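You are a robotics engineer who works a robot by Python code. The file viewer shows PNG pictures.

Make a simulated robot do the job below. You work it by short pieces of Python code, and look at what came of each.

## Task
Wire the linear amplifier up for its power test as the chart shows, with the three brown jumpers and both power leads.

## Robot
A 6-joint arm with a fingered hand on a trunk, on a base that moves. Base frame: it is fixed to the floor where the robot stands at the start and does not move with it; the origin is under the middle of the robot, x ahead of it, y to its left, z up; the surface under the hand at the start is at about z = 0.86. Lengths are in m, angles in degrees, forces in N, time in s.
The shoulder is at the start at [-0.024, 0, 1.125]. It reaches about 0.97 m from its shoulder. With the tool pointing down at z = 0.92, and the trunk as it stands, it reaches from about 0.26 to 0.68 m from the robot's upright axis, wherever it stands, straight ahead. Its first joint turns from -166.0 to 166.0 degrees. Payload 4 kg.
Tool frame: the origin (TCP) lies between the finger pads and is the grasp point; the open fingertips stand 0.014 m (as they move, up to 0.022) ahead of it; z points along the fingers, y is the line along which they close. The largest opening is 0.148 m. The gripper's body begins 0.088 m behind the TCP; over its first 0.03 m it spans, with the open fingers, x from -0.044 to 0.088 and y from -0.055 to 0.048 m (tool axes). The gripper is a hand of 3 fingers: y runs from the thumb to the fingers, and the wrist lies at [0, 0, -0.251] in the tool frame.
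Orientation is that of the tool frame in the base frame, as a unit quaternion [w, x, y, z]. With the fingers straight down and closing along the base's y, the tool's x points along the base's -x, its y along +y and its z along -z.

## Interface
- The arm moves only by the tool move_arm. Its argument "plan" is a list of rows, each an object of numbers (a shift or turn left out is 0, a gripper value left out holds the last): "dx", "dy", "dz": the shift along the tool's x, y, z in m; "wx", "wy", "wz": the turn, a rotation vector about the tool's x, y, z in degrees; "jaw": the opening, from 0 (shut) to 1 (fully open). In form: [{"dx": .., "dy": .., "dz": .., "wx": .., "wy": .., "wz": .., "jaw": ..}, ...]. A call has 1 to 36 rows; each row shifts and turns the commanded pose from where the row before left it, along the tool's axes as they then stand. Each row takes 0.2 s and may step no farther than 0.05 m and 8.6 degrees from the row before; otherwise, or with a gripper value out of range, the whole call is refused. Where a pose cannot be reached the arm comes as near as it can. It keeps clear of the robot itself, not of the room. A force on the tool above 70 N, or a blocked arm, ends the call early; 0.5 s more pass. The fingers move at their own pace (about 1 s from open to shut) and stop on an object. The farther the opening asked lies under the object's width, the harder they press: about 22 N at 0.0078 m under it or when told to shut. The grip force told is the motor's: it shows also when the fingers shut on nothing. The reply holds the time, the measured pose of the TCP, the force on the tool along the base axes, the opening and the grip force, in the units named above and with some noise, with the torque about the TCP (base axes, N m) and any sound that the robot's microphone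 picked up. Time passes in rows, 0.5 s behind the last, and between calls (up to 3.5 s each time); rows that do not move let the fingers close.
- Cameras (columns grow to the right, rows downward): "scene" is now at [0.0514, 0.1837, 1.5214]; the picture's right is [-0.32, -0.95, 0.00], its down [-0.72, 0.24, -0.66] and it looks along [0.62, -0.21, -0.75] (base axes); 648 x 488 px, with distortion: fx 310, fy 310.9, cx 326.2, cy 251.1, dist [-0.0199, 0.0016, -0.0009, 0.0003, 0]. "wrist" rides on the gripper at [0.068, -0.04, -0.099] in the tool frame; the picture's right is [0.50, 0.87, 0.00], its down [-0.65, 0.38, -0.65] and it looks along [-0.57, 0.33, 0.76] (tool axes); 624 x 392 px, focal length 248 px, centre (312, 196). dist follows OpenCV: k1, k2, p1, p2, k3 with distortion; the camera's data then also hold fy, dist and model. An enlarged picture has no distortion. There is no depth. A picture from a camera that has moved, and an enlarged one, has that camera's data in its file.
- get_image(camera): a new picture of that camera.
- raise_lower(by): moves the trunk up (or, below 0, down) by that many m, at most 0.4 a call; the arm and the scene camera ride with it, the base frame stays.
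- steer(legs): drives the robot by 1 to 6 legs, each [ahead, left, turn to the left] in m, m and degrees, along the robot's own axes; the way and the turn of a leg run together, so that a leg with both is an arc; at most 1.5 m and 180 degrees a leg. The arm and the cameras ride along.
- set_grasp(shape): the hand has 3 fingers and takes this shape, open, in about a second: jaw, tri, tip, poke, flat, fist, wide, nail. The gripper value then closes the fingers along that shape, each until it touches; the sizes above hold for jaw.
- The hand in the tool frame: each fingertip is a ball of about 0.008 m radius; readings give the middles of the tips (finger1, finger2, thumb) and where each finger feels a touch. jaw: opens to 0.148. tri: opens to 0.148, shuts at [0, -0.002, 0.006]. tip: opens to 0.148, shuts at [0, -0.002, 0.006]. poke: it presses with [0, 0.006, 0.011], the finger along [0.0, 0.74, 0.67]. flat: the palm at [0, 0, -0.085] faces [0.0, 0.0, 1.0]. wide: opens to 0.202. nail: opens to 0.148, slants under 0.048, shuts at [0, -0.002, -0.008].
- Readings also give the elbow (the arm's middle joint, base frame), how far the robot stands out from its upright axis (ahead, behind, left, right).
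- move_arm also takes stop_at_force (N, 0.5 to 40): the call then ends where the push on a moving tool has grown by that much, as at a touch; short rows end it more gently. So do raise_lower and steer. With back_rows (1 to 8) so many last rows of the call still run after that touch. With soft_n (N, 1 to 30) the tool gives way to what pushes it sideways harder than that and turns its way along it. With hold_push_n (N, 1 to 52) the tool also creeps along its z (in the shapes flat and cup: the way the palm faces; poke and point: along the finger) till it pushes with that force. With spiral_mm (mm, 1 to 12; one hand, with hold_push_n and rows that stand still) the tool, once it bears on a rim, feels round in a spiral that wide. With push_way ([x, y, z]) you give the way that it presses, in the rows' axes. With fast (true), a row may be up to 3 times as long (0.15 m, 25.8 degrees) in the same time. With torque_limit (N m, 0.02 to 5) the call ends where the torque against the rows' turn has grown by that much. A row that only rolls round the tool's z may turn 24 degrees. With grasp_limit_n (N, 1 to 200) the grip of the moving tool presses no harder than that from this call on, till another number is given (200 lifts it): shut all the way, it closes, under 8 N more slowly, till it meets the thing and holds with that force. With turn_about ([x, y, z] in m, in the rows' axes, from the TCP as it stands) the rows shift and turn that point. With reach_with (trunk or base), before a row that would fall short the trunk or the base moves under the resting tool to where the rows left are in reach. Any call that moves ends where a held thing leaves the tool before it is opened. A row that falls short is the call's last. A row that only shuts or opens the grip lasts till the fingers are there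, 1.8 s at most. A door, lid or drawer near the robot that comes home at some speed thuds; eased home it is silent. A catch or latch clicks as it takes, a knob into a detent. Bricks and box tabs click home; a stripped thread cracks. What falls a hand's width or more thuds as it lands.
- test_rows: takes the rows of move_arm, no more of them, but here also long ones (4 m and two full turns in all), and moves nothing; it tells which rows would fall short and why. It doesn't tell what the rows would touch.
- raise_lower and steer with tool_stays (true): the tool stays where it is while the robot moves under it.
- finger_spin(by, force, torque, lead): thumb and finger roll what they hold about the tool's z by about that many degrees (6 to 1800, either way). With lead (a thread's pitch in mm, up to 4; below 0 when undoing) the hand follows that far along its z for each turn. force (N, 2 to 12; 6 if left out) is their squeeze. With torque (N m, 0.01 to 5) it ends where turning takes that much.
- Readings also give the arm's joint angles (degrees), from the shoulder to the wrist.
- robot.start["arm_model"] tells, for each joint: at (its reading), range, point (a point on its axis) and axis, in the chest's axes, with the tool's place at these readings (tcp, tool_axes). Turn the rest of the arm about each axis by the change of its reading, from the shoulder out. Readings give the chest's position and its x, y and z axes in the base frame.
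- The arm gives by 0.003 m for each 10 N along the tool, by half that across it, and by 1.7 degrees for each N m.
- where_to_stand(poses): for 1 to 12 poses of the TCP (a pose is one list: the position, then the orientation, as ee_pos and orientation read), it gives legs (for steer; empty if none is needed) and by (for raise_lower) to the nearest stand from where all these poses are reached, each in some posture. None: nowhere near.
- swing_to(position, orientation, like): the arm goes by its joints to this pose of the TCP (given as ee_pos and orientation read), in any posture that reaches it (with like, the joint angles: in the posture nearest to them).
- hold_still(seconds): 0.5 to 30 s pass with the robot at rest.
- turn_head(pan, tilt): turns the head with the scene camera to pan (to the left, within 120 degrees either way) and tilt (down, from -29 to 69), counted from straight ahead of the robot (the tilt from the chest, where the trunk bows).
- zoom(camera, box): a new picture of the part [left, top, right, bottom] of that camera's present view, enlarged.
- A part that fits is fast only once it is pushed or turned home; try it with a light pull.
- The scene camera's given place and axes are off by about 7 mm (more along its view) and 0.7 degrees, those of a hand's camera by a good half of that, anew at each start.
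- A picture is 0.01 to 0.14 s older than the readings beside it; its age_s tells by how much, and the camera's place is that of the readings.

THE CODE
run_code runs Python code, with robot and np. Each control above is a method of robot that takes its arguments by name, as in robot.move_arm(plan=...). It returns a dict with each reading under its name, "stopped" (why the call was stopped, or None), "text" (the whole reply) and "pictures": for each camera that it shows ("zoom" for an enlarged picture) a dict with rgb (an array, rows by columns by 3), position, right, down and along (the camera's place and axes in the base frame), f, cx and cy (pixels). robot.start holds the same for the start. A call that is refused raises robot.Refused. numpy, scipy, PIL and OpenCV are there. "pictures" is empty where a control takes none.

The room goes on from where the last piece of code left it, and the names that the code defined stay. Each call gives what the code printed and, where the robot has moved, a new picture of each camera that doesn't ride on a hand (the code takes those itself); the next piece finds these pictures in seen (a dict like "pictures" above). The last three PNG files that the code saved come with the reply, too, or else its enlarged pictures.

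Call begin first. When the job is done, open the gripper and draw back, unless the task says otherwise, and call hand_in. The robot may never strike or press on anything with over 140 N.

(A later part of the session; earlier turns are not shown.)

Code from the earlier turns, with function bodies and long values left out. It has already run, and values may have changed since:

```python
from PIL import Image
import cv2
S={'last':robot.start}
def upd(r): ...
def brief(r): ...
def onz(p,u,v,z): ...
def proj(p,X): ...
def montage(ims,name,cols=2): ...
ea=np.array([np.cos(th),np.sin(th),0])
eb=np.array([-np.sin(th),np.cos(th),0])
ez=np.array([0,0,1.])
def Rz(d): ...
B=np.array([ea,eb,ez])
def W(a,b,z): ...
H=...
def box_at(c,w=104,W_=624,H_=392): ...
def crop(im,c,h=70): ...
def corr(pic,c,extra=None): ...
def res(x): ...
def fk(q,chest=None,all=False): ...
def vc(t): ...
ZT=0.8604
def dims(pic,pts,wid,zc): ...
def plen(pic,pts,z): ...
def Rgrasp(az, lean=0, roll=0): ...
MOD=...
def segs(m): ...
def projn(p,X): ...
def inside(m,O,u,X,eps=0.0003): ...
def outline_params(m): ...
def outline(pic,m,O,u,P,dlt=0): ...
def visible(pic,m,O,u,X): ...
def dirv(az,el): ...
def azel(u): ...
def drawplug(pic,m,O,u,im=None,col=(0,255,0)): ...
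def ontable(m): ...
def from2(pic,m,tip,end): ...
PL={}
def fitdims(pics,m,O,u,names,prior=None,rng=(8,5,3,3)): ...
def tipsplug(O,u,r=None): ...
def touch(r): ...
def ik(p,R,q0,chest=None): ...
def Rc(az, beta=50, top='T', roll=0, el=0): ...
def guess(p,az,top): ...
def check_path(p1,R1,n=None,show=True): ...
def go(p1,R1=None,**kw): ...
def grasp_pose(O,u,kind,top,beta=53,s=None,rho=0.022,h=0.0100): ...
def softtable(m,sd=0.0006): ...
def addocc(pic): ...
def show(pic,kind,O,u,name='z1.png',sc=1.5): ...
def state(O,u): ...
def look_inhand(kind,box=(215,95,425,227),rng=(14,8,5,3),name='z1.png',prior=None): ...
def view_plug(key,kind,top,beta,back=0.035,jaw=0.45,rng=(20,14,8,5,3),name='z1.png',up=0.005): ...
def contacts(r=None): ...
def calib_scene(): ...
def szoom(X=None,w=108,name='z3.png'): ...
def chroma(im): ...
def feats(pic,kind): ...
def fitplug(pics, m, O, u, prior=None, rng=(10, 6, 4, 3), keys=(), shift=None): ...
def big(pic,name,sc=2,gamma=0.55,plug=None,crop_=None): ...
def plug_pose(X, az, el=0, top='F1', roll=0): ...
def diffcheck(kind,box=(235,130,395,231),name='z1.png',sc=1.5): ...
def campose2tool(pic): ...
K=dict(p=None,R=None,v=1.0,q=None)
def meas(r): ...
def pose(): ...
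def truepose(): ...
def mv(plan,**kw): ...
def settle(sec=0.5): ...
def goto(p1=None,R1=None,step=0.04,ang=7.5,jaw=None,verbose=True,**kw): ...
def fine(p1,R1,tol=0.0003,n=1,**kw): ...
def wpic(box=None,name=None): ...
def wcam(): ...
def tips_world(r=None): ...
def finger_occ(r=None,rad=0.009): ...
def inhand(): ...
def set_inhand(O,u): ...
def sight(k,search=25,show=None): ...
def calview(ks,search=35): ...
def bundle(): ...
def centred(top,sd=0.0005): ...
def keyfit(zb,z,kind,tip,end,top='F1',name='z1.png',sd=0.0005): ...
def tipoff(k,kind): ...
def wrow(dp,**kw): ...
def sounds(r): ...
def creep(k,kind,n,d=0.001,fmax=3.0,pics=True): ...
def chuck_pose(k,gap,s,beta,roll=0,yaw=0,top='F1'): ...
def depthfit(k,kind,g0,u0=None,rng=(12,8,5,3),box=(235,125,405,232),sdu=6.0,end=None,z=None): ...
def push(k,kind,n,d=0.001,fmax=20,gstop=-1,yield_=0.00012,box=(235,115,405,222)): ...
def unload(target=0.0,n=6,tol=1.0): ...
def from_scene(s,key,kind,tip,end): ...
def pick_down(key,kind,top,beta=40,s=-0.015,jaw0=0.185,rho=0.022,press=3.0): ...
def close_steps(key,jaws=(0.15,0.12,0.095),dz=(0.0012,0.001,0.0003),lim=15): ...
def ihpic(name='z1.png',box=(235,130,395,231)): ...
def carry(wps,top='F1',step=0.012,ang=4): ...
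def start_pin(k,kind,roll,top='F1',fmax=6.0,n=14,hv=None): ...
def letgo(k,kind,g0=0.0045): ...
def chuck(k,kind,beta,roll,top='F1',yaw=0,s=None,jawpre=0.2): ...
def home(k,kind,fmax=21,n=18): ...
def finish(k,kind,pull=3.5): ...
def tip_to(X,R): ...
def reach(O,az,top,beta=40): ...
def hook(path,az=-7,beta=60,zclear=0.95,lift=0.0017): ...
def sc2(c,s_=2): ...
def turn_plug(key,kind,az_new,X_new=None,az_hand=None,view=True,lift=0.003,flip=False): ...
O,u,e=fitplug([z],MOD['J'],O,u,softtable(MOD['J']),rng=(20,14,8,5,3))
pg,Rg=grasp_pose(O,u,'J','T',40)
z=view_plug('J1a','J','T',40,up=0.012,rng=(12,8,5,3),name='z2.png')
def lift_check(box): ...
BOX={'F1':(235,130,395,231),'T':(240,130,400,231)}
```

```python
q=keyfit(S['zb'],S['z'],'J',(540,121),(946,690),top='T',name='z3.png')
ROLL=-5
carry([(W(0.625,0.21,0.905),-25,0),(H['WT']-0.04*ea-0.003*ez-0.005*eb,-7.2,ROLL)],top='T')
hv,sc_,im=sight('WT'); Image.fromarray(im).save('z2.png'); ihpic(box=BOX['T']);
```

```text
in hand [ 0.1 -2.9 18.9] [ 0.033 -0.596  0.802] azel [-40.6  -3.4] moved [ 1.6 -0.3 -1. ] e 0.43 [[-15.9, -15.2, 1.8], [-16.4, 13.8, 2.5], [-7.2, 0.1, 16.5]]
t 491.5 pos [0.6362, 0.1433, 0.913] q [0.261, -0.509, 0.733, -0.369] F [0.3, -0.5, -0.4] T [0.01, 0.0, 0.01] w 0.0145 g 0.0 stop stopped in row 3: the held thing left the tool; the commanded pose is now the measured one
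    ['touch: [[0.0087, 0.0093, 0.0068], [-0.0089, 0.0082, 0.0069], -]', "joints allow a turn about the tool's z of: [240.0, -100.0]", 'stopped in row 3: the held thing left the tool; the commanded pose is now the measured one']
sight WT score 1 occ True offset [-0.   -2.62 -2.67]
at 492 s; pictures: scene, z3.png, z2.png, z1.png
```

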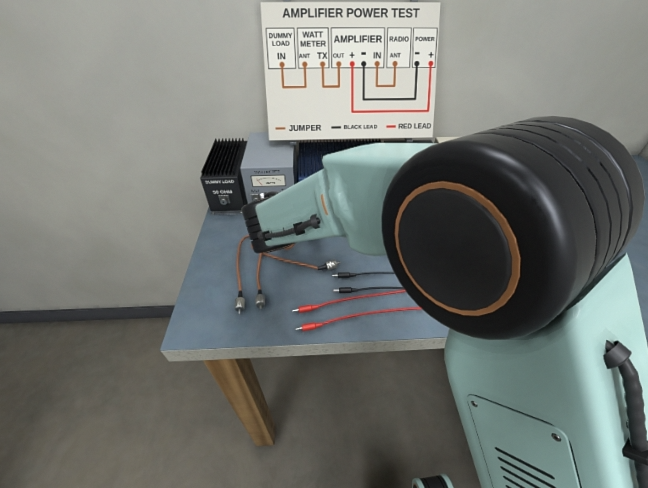

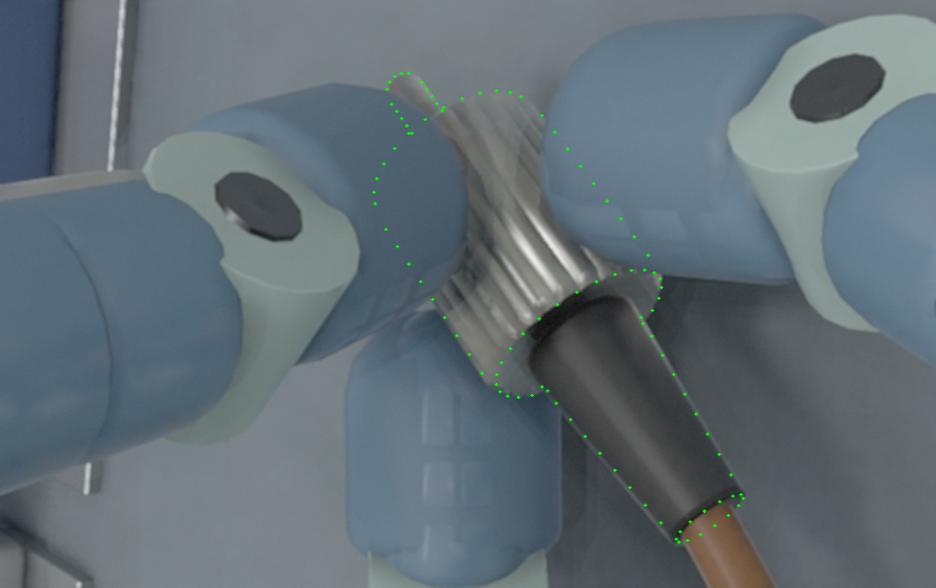

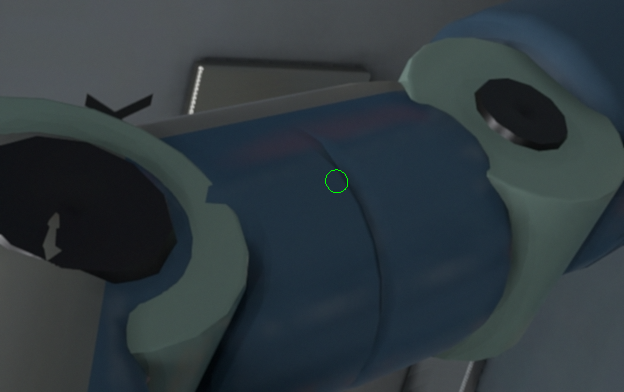

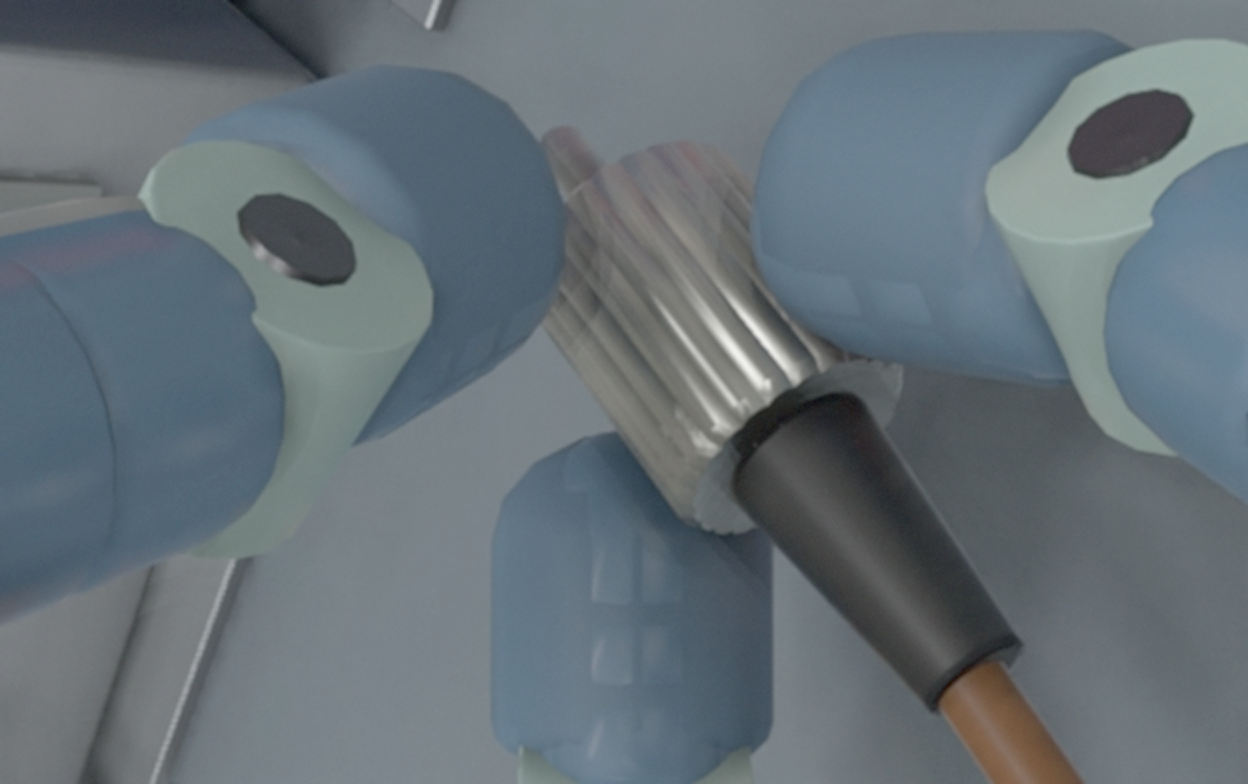

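```python
r=state(*inhand()); print(r['fingertips']); settle(2); z=ihpic(box=BOX['T'])
```

```text
w 0.0148 g 0.1 ['mean force: [-0.22, 0.36, -0.28]', 'touch: [[0.0082, 0.008, 0.0055], [-0.0088, 0.0078, 0.0072], -]']
[[-17.0, -14.5, -2.8], [-17.0, 15.3, -2.4], [-3.8, -0.8, 16.3]]
[[0.0141, 0.0087, 0.006], [-0.0157, 0.0079, 0.0066], [0.0007, -0.0147, 0.0055]]
at 494 s; pictures: scene, z1.png
```

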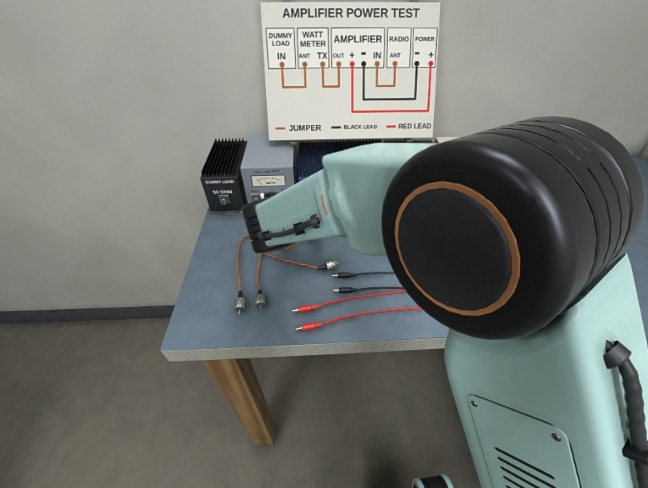

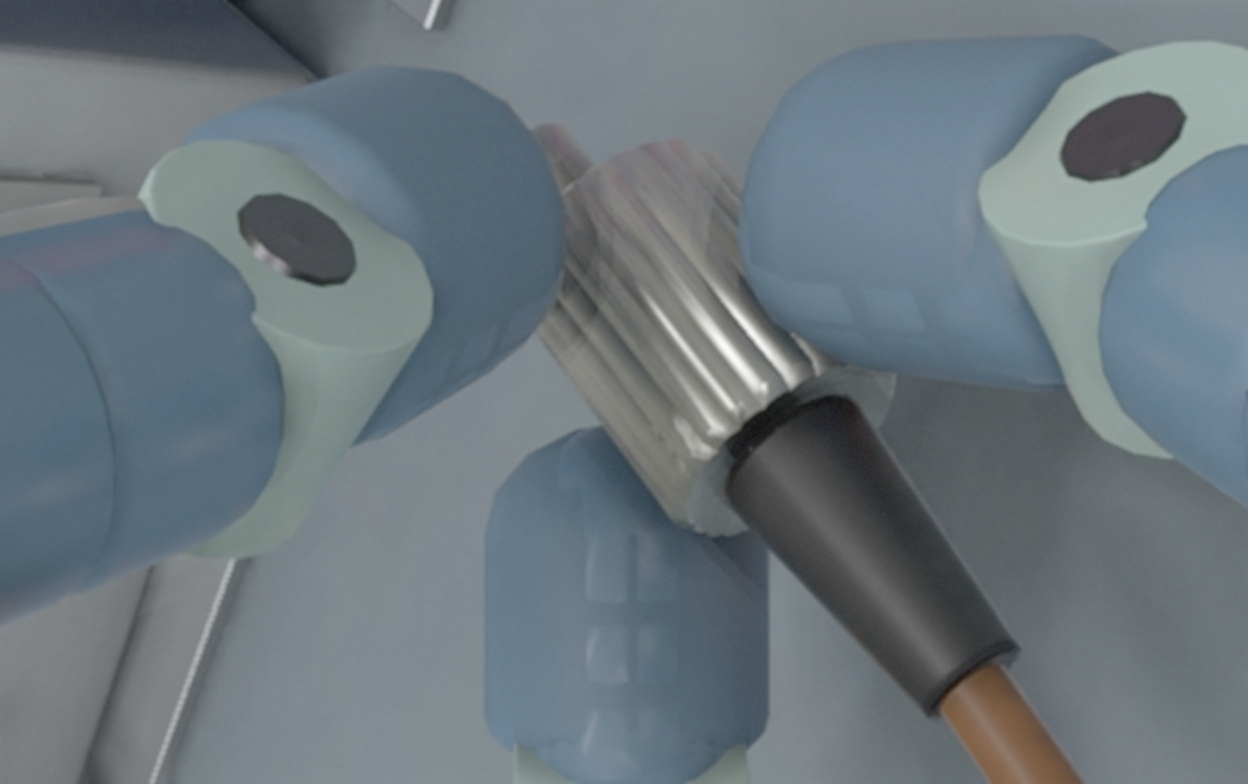

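```python
q=keyfit(S['zb'],S['z'],'J',(553,143),(973,680),top='T',name=None)
ok=carry([(H['WT']-0.035*ea-0.004*ez-0.006*eb,-7.2,ROLL)],top='T',step=0.008,ang=3)
hv,sc_,im=sight('WT'); Image.fromarray(im).save('z2.png'); ihpic(box=BOX['T']);
```

```text
in hand [-1.5 -0.9 20.2] [-0.015 -0.597  0.802] azel [-19.4   0.4] moved [ 0.2  1.6 -2.4] e 0.36 [[-17.4, -15.3, 0.7], [-16.0, 13.6, 1.7], [-3.6, -2.2, 19.9]]
carried [-25.2, 26.4, 0.0, 89.9, -85.1, 32.2, -82.9] 0.0 [0.26, -0.38, -0.12] [[0.0091, 0.0079, 0.0059], [-0.0085, 0.0062, 0.0053], None]
sight WT score 84 occ False offset [-0.    0.88 -1.59]
at 497 s; pictures: scene, z2.png, z1.png
```

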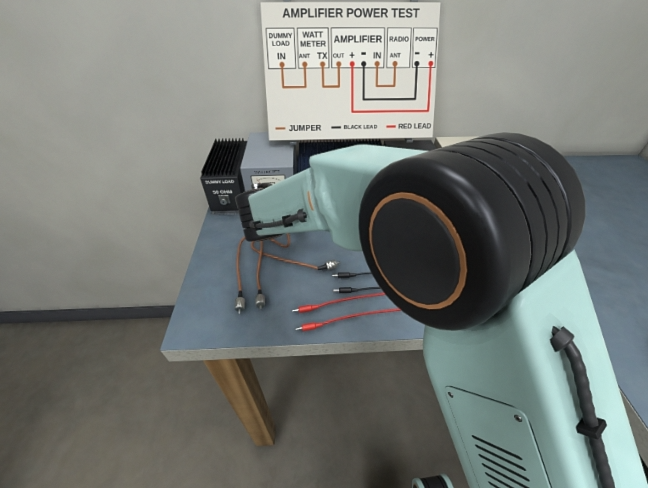

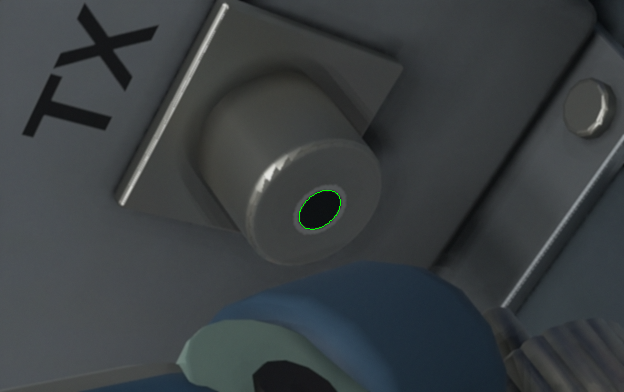

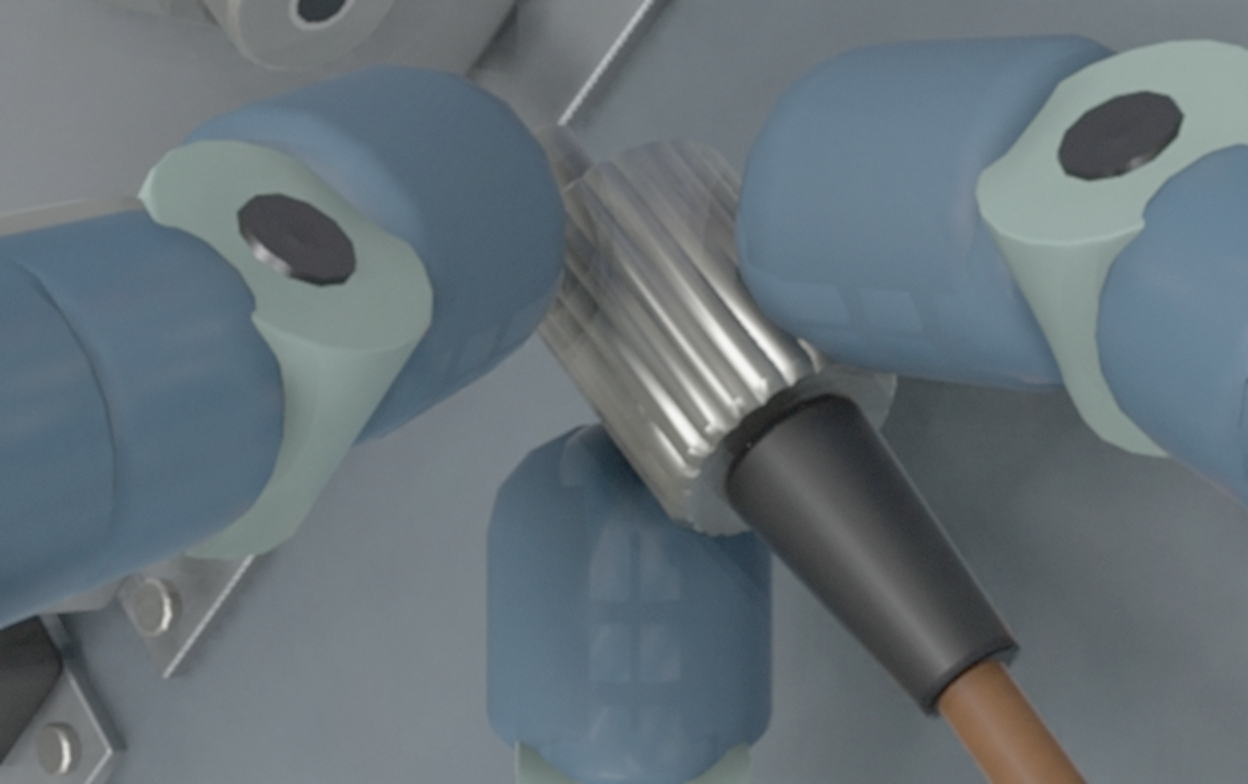

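```python
K['v']=0.3; hs=[]
for d in (0.003*ea,0.003*ea-0.001*ez,0.003*ea):
    mv([wrow(d)]); settle(); hv,sc_,im=sight('WT'); hs.append(hv)
start_pin('WT','J',ROLL,top='T',hv=np.mean(hs[-2:],0),fmax=5.5)
```

```text
sight WT score 85 occ False offset [-0.   -0.1  -0.81]
sight WT score 75 occ False offset [-0.    0.42 -1.24]
sight WT score 38 occ False offset [-0.   -0.08 -0.87]
sight WT score 43 occ False offset [ 0.   -0.6  -0.97]
cmd -0.0 tip [-0.   0.2 -1.1] F [-0.  -0.2 -0.6] g 0.1 w 0.0148 [True, True, False] [] 
cmd 1.0 tip [ 1.   0.2 -1.1] F [-0.2 -0.2 -0.2] g 0.0 w 0.0148 [True, True, False] [] 
cmd 2.0 tip [ 2.   0.2 -1.1] F [-0.6  0.4  0. ] g 0.0 w 0.0149 [True, True, False] [] 
cmd 3.0 tip [ 3.   0.2 -1.1] F [-1.6  0.1 -0.2] g 0.1 w 0.0148 [True, True, False] [] 
cmd 4.0 tip [ 3.4  0.4 -0.3] F [-2.5  0.3 -0.4] g 0.1 w 0.0148 [True, True, False] [] 
cmd 5.0 tip [ 4.3  1.  -1. ] F [-2.7  0.5 -0.3] g 0.0 w 0.0148 [True, True, False] [] 
cmd 6.0 tip [ 4.8  1.3 -1. ] F [-3.7  0.5 -0. ] g 0.1 w 0.0148 [True, True, False] [] 
cmd 7.0 tip [ 5.3  0.3 -0.6] F [-4.1  0.3 -0.4] g 0.0 w 0.0145 [True, True, False] [] 
cmd 8.0 tip [ 6.   1.  -0.9] F [-4.3  0.2 -0.4] g 0.1 w 0.0144 [True, True, False] [] 
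cmd 9.0 tip [6.5 0.3 0. ] F [-4.2  1.4 -0.1] g 0.1 w 0.0145 [True, True, False] [] 
cmd 10.0 tip [ 7.2  0.9 -0.6] F [-6.4  0.6 -0.4] g 0.1 w 0.0145 [True, True, False] []
at 514 s; pictures: scene, m1.png
```

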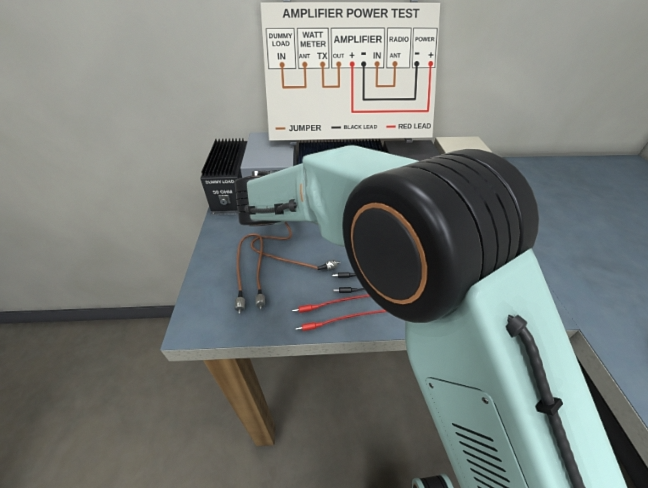

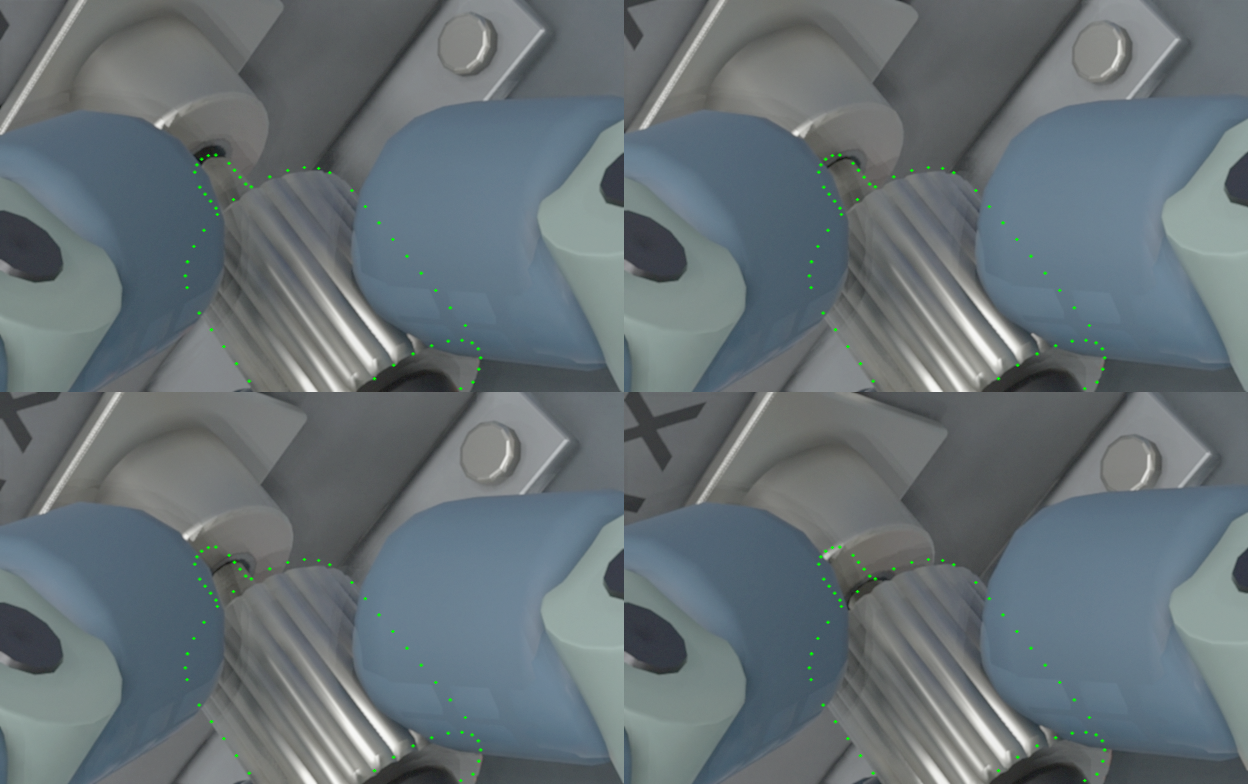

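```python
def push2(k,kind,n,d=0.001,fmax=18,slip=0.0015,box=(235,125,405,232)):
    m=MOD[kind]; z0=wpic(list(box)); O,u=inhand(); c=proj(z0,O-(m['L']+0.004)*u); x,y=int(c[0]),int(c[1]); h=45
    g0=np.log(z0['rgb'].astype(np.float32).sum(2)+30); T=g0[max(0,y-h):y+h,x-h:x+h]; pxmm=z0['f']/((O-m['L']*u-z0['position'])@z0['along'])
    F=B@np.array(S['last'].get('mean force',[0,0,0])); ims=[]
    for i in range(n):
        lat=np.clip(F[1:]*0.00012,-0.0004,0.0004)*(np.abs(F[1:])>0.8)
        r=mv([wrow(d*ea+lat[0]*eb+lat[1]*ez),{},{},{}]); F=B@np.array(r.get('mean force',r['contact_force']))
        z=wpic(list(box)); g=np.log(z['rgb'].astype(np.float32).sum(2)+30); _,mx,_,loc=cv2.minMaxLoc(cv2.matchTemplate(g,T,cv2.TM_CCOEFF_NORMED))
        sh=np.hypot(loc[0]-(x-h),loc[1]-max(0,y-h))/pxmm; O,u=inhand()
        print('front',np.round(B@(O-H[k])*1000,1),'F',np.round(F,1),'slip %.1f (%.2f)'%(sh*1000,mx),'g',r['grip_force'],[int(t is not None) for t in r.get('touch',[])],sounds(r),r['stopped'] or '')
        ims.append(big(z,None,1,plug=(kind,O,u))['drawn'])
        if r['stopped'] or np.linalg.norm(F)>fmax or sounds(r) or sh>slip: break
    montage([ims[0],ims[-1]],'m1.png'); return bool(sounds(r))
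ok=push2('WT','J',10); print(ok)
```

```text
front [-3.4  0.5 -1.1] F [-8.7  0.8 -0.4] slip 0.2 (0.99) g 0.1 [1, 1, 0] [] 
front [-3.5  1.4 -1.1] F [-10.    0.2  -0.6] slip 0.3 (0.99) g 0.0 [1, 1, 0] [] 
front [-2.8  1.5 -0.6] F [-11.6  -0.   -0.2] slip 0.8 (0.99) g 0.0 [1, 1, 0] [] 
front [-2.2  1.3 -0.6] F [-11.9   0.7   0.1] slip 0.8 (0.99) g 0.1 [1, 1, 0] [] 
front [-1.8  1.7 -0.8] F [-13.5   1.   -0.8] slip 1.0 (0.99) g 0.0 [1, 1, 0] [] 
front [-1.6  1.6 -1. ] F [-15.   -0.1  -0.9] slip 1.1 (0.98) g 0.0 [1, 1, 0] [] 
front [ 1.   2.2 -0.9] F [-11.4   1.3  -1.7] slip 0.9 (0.99) g 0.0 [1, 1, 0] ['heard: snap'] 
True
at 520 s; pictures: scene, m1.png
```

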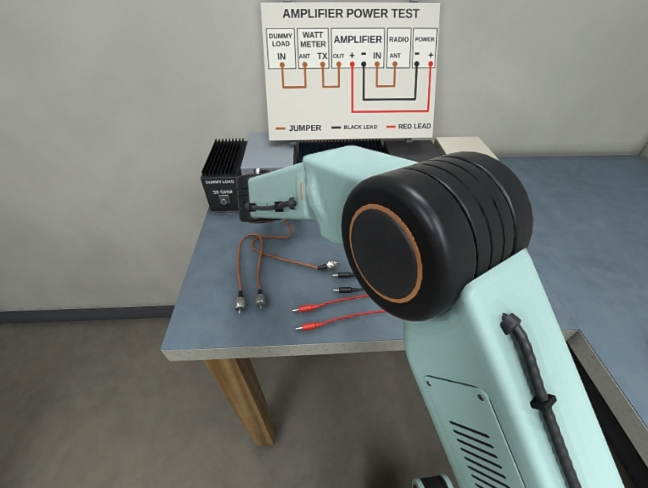

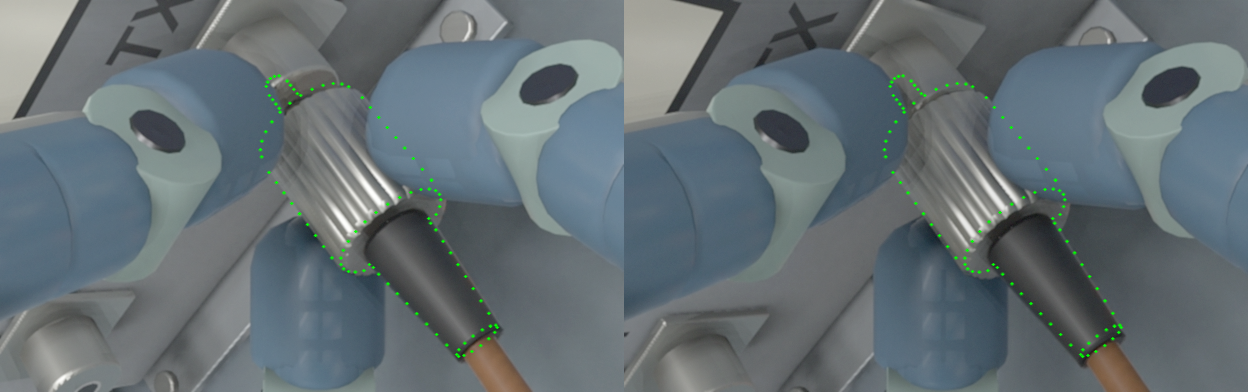

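```python
def finish(k,kind,pull=3.5):
    S['k']=k; r=mv([wrow(0.001*ea),{},{}]); print('seat F',B@np.array(r['mean force'])); unload(0); unload(pull); unload(0)
    r=mv([{'jaw':0.17},{'jaw':0.22},{}])
    r=goto(pose()[0]-0.012*ea+0.02*ez,step=0.004,jaw=0.28,verbose=False); settle()
    g,O,u,e,z=depthfit(k,kind,0.0,box=box_at(proj(wcam(),H[k]-0.018*ea),150)); print('final gap',round(g*1000,1),np.round(azel(u),1),round(e,2)); big(z,'z1.png',1.5)
finish('WT','J')
go(pose()[0]-0.04*ea+0.06*ez,step=0.015)
go([0.57,0.10,1.04],Rc(-30,70,'T'),step=0.03); go([0.55,-0.05,1.05],Rc(-50,85,'T'),step=0.03); settle()
s=szoom(np.array([0.58,0.17,0.87]),w=180,name=None); sb=big(s,'z3.png',2,gamma=0.8)
```

```text
seat F [-11.9244   0.7212  -1.71  ]
unload F [-0.3  0.6 -0.8] front [ 0.3  0.9 -1.6]
unload F [2.6 0.6 0.7] front [ 1.2  0.4 -1.9]
unload F [-0.7 -0.1 -0.3] front [ 1.8  1.3 -1.4]
final gap -1.0 [-7.3  3.8] 0.28
at 540 s; pictures: scene, z1.png, z3.png
```

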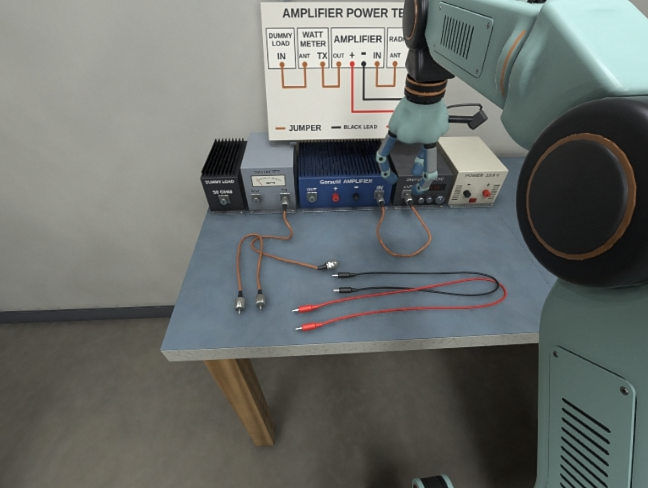

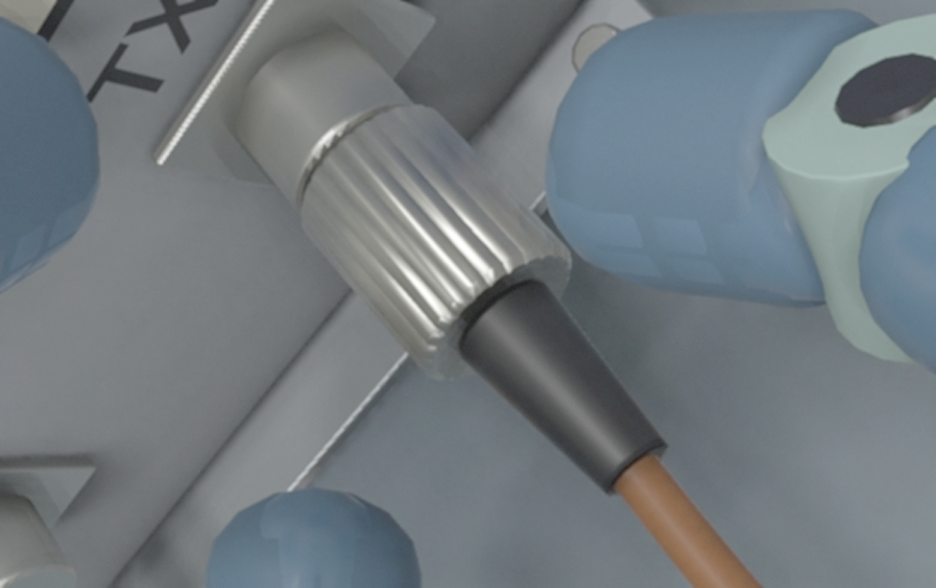

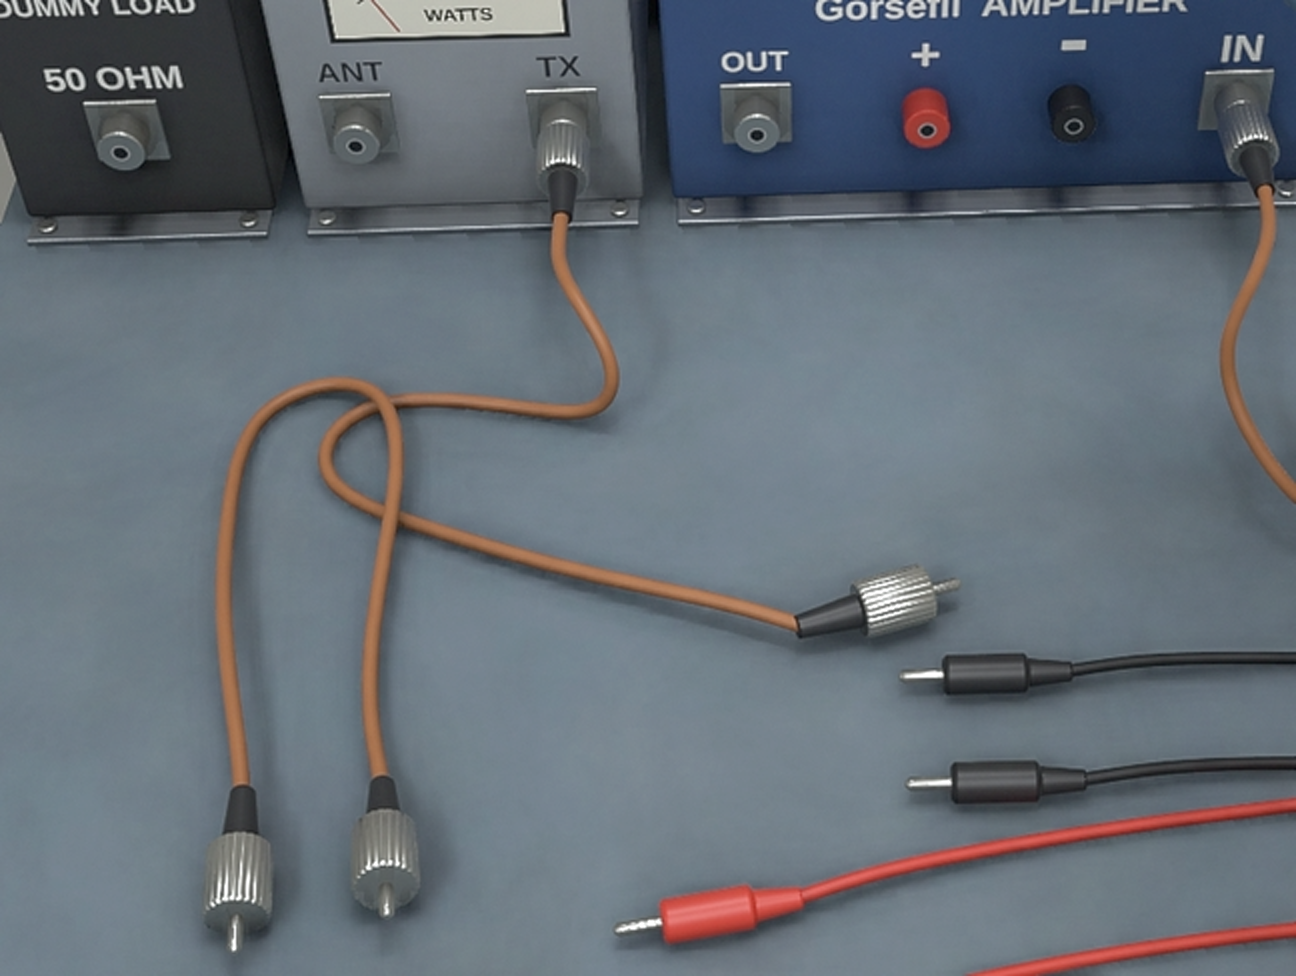

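```python
O,u,L=from2(s,MOD['J'],sc2((960,584)),sc2((797,627)))
A=onz(s,*sc2((960,584)),ZT+0.0185); E=onz(s,*sc2((797,627)),ZT+0.0035); u=(A-E)/np.linalg.norm(A-E); O=A-0.011*u; print(O,azel(u),np.linalg.norm(A-E)); PL['J1b']=(O,u)
pg,Rg=grasp_pose(O,u,'J','T',40)
go([0.53,0.10,1.0],Rc(azel(u)[0],70,'T'),step=0.025,ang=6,jaw=0.45); go(pg-Rg[:,2]*0.035+[0,0,0.04],Rg,step=0.025,ang=6)
z=view_plug('J1b','J','T',40,up=0.012,rng=(20,14,8,5,3),name='z2.png')
```

```text
[0.5152 0.0949 0.8757] [-95.5665  17.0444] 0.05117483245849081
J1b [0.5228 0.0912 0.868 ] [-80.5188   1.588 ] 0.4 [-31.5, 42.6, 0.0, 56.7, -44.5, 103.7, -49.2]
at 546 s; pictures: scene, z2.png
```

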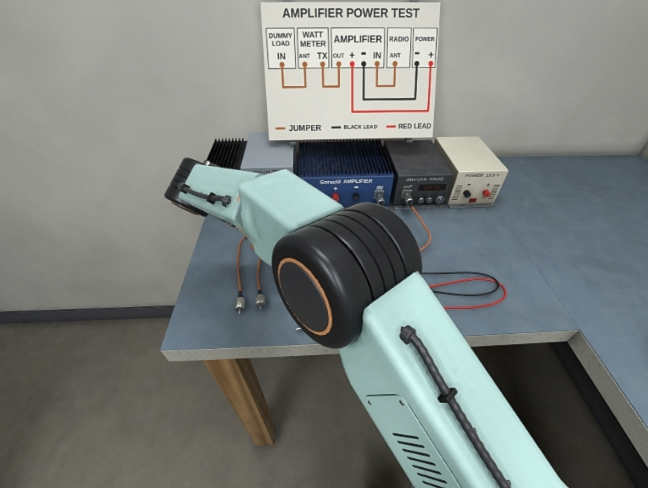

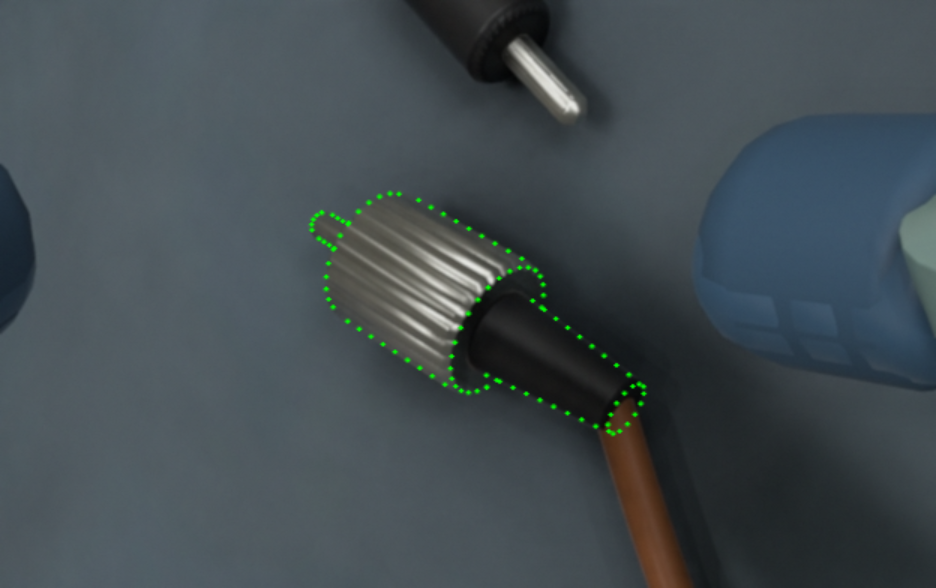

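```python
O,u=PL['J1b']; pg,Rg=grasp_pose(O,u,'J','T',38); go(pg+[0,0,0.035]-0.015*u,Rg,step=0.015)
PL['J1b']=(O+0.001*np.cross(ez,u),u)
pick_down('J1b','J','T',beta=38,s=-0.016,jaw0=0.18,press=2.5); wpic([215,105,425,237],'z2.png')
PL['J1b']=(O,u); close_steps('J1b',dz=(0.001,0.0005,0.0003)); lift_check(BOX['T'])
```

```text
w 0.0271 g 0.1 ['mean force: [-0.53, -0.63, 3.23]', 'touch: [[0.0224, 0.0166, 0.0095], [-0.0212, 0.0169, 0.0097], -]']
[[-16.0, -19.8, 0.7], [-15.8, 17.8, 1.0], [3.6, 0.3, 24.6]]
w 0.0221 g 0.0 ['mean force: [0.03, -1.08, 3.91]', 'touch: [[0.0176, 0.0155, 0.01], [-0.0182, 0.0146, 0.0117], -]']
[[-14.8, -15.2, 0.5], [-15.3, 17.0, 0.6], [3.1, 2.1, 22.5]]
w 0.0201 g 9.8 ['mean force: [-0.07, -0.15, 0.21]', 'touch: [[0.0091, 0.0056, 0.0048], [-0.0091, 0.0051, 0.0035], [-0.0001, -0.0068, 0.0057]]']
[[-14.1, -12.6, 2.4], [-14.5, 14.6, 3.7], [-4.4, 0.7, 16.8]]
w 0.0197 g 14.7 ['mean force: [0.26, -0.08, 0.49]', 'touch: [[0.0099, 0.0055, 0.0049], [-0.0088, 0.0055, 0.0037], [-0.0002, -0.0048, 0.005]]']
[[-14.1, -12.6, 2.1], [-14.6, 14.6, 3.4], [-6.7, 1.2, 15.3]]
w 0.0197 g 15.0 ['mean force: [-0.15, 0.03, -0.53]', 'touch: [[0.009, 0.0058, 0.0042], [-0.0094, 0.0058, 0.0042], [0.0001, -0.0054, 0.0059]]']
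[[-14.4, -12.7, 1.4], [-15.0, 14.7, 1.9], [-5.4, 1.4, 16.7]]
w 0.0201 g 15.4 ['mean force: [0.2, 0.22, -0.08]', 'touch: [[0.0091, 0.0048, 0.0045], [-0.0089, 0.0061, 0.0038], [0.0002, -0.0065, 0.0048]]']
[[-13.0, -13.1, 3.6], [-14.2, 15.0, 3.2], [-6.6, 0.3, 15.9]]
[[-13.9, -8.1, 2.8], [-15.3, 9.9, 2.2], [-6.5, 0.8, 11.3]]
at 569 s; pictures: scene, z2.png, z1.png
```

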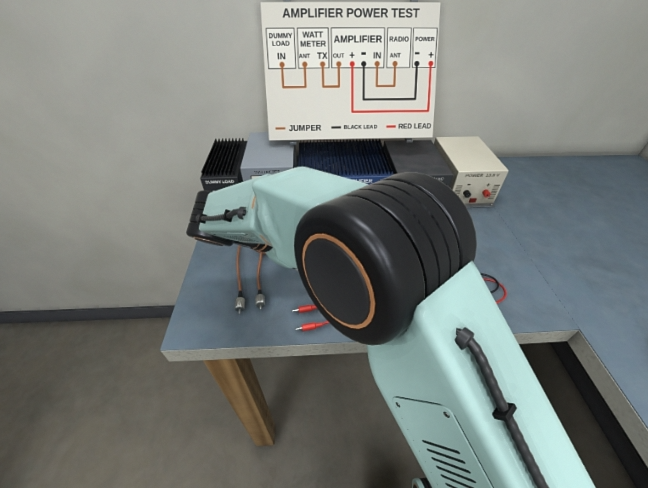

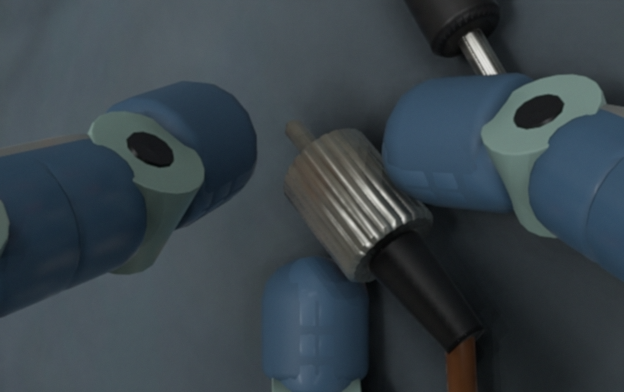

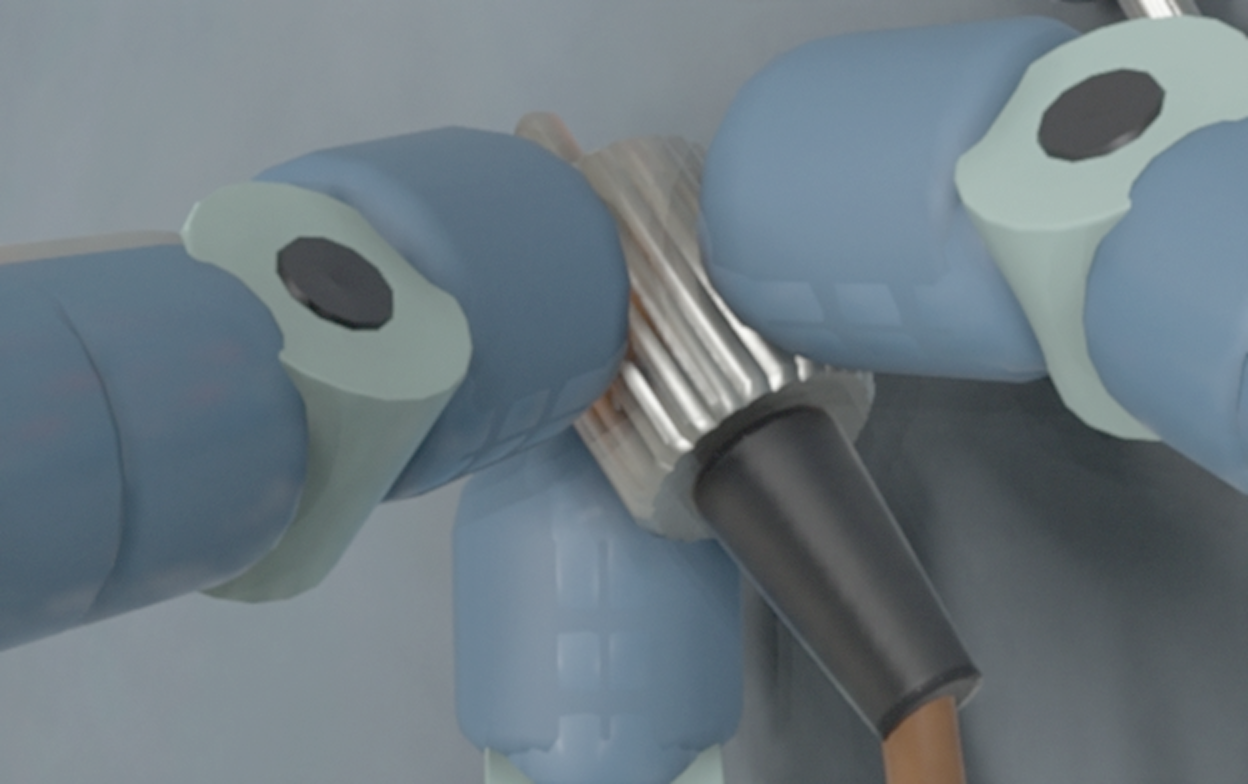

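```python
q=keyfit(S['zb'],S['z'],'J',(539,132),(930,705),top='T',name=None)
def slipcheck(sec,box):
    z0=wpic(list(box)); settle(sec); z1=wpic(list(box)); O,u=inhand(); m=MOD[S.get('kind','J')]
    c=proj(z0,O-(m['L']+0.004)*u); x,y=int(c[0]),int(c[1]); h=45
    g0=np.log(z0['rgb'].astype(np.float32).sum(2)+30); g=np.log(z1['rgb'].astype(np.float32).sum(2)+30)
    _,mx,_,loc=cv2.minMaxLoc(cv2.matchTemplate(g,g0[y-h:y+h,x-h:x+h],cv2.TM_CCOEFF_NORMED)); sh=np.hypot(loc[0]-x+h,loc[1]-y+h)/8
    print('creep mm',round(sh,2),round(mx,2),S['last']['grip_force'],S['last'].get('touch')); return sh
sh=slipcheck(2,BOX['T'])
ROLL=-12
if sh<0.3:
    ok=carry([([0.56,0.085,0.897],-65,0),([0.62,0.10,0.90],-35,-5),(H['AO']-0.035*ea-0.004*ez-0.006*eb,-7.2,ROLL)],top='T',step=0.01,ang=4)
    hv,sc_,im=sight('AO'); Image.fromarray(im).save('z2.png')
ihpic(box=BOX['T']);
```

```text
in hand [-0.4 -2.9 18.1] [ 0.027 -0.569  0.822] azel [-82.   -3.3] moved [ 1.8 -1.   0.1] e 0.41 [[-14.4, -14.9, 2.3], [-16.3, 13.2, 1.7], [-9.4, -1.3, 15.0]]
creep mm 0.28 0.99 14.9 [[0.0091, 0.0056, 0.004], [-0.009, 0.0057, 0.0032], [0.0008, -0.0051, 0.0056]]
carried [-19.4, 22.7, 0.0, 98.6, -100.7, 29.6, -75.2] 15.5 [-0.13, -0.24, -0.22] [[0.0093, 0.0049, 0.0044], [-0.0089, 0.0047, 0.0043], [-0.0002, -0.0047, 0.0053]]
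sight AO score 91 occ False offset [-0.   -0.33  0.47]
at 577 s; pictures: scene, z2.png, z1.png
```

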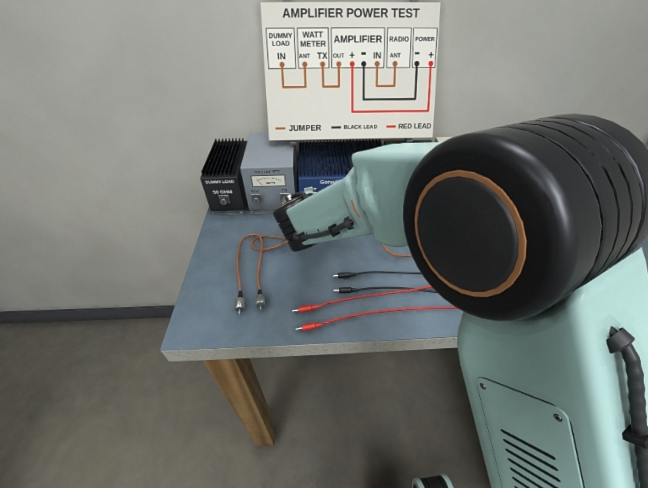

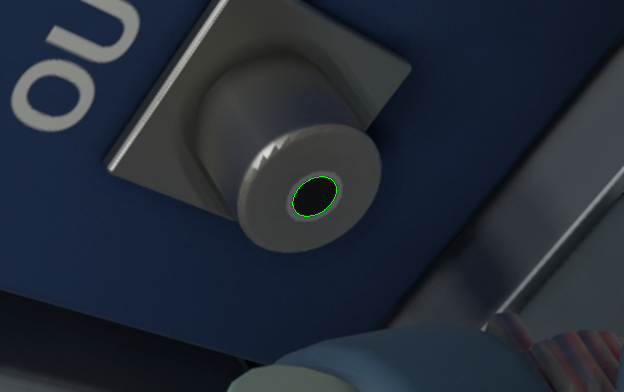

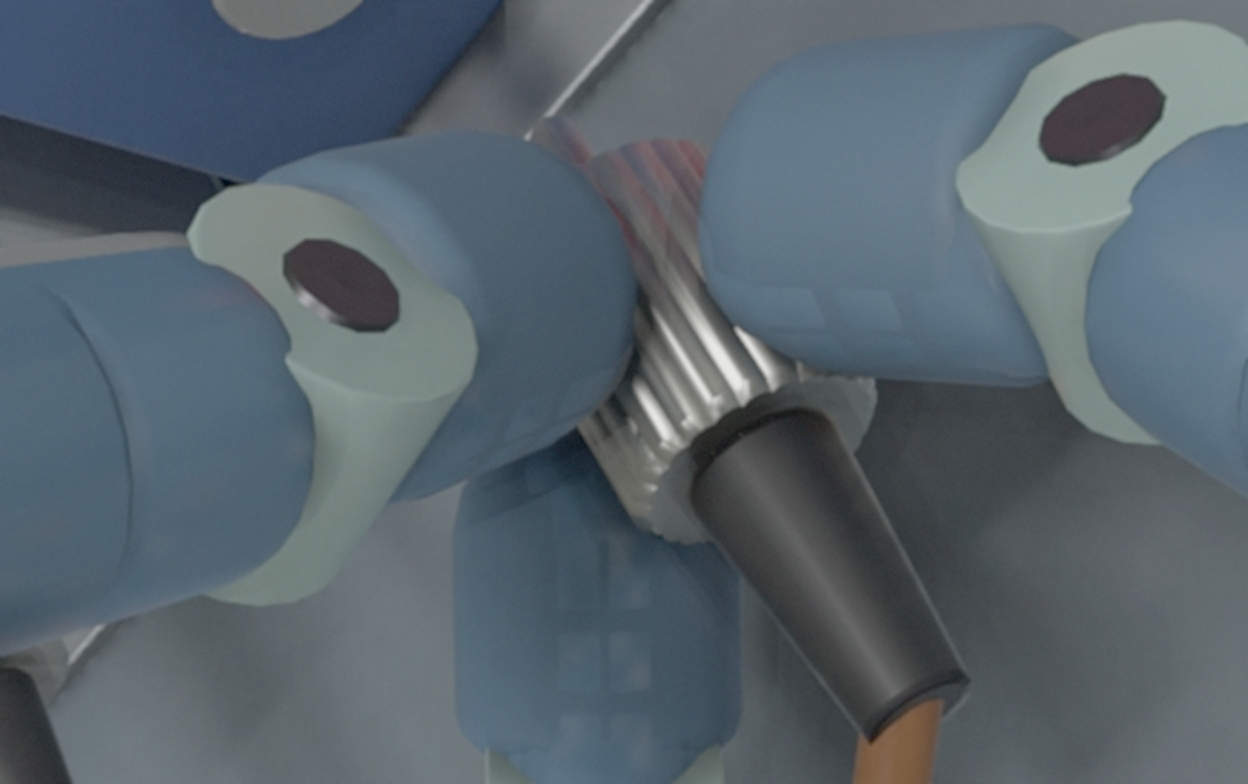

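```python
q=keyfit(S['zb'],S['z'],'J',(550,136),(920,711),top='T',name=None)
start_pin('AO','J',ROLL,top='T',hv=hv,fmax=5.5); ihpic(box=BOX['T']);
```

```text
in hand [-0.4 -2.3 18.3] [ 0.029 -0.533  0.845] azel [-8.  -1.9] moved [-0.2 -0.1 -0.6] e 0.57 [[-15.4, -13.8, 4.9], [-17.1, 13.6, -1.0], [-9.5, 2.0, 14.7]]
sight AO score 64 occ False offset [ 0.   -0.19  0.36]
cmd 0.0 tip [ 0.  -0.3  0.4] F [-0.   0.3 -0.2] g 13.5 w 0.0182 [True, True, True] [] 
cmd 1.0 tip [ 1.  -0.3  0.4] F [ 0.2  0.1 -0.4] g 14.8 w 0.0198 [True, True, True] [] 
cmd 2.0 tip [ 2.  -0.3  0.4] F [-0.3  0.3 -0.4] g 15.2 w 0.0199 [True, True, True] [] 
cmd 3.0 tip [ 3.  -0.3  0.4] F [-0.8  0.7 -0.6] g 14.9 w 0.0191 [True, True, True] [] 
cmd 4.0 tip [ 4.  -0.3  0.4] F [-1.1  0.6  0.6] g 15.3 w 0.02 [True, True, True] [] 
cmd 5.0 tip [ 3.3 -0.3 -0.3] F [-2.2  0.3  0.3] g 15.5 w 0.0196 [True, True, True] [] 
cmd 6.0 tip [ 4.2  0.4 -0.9] F [-2.9  0.2  0.4] g 14.7 w 0.0192 [True, True, False] [] 
cmd 7.0 tip [ 4.2 -0.2 -0.2] F [-3.5  0.   0. ] g 15.2 w 0.0198 [True, True, True] [] 
cmd 8.0 tip [ 4.2 -0.2 -0.2] F [-3.8 -0.   0.2] g 14.9 w 0.0198 [True, True, True] [] 
cmd 9.0 tip [ 5.4  0.7 -0.1] F [-4.3  0.2  0.6] g 15.5 w 0.0192 [True, True, True] [] 
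cmd 10.0 tip [ 5.7  0.8 -0.7] F [-4.5  0.2  0.4] g 14.6 w 0.0202 [True, True, True] [] 
cmd 11.0 tip [ 6.4  0.1 -0.6] F [-6.3  0.2  1. ] g 15.0 w 0.0194 [True, True, True] []
at 593 s; pictures: scene, m1.png, z1.png
```

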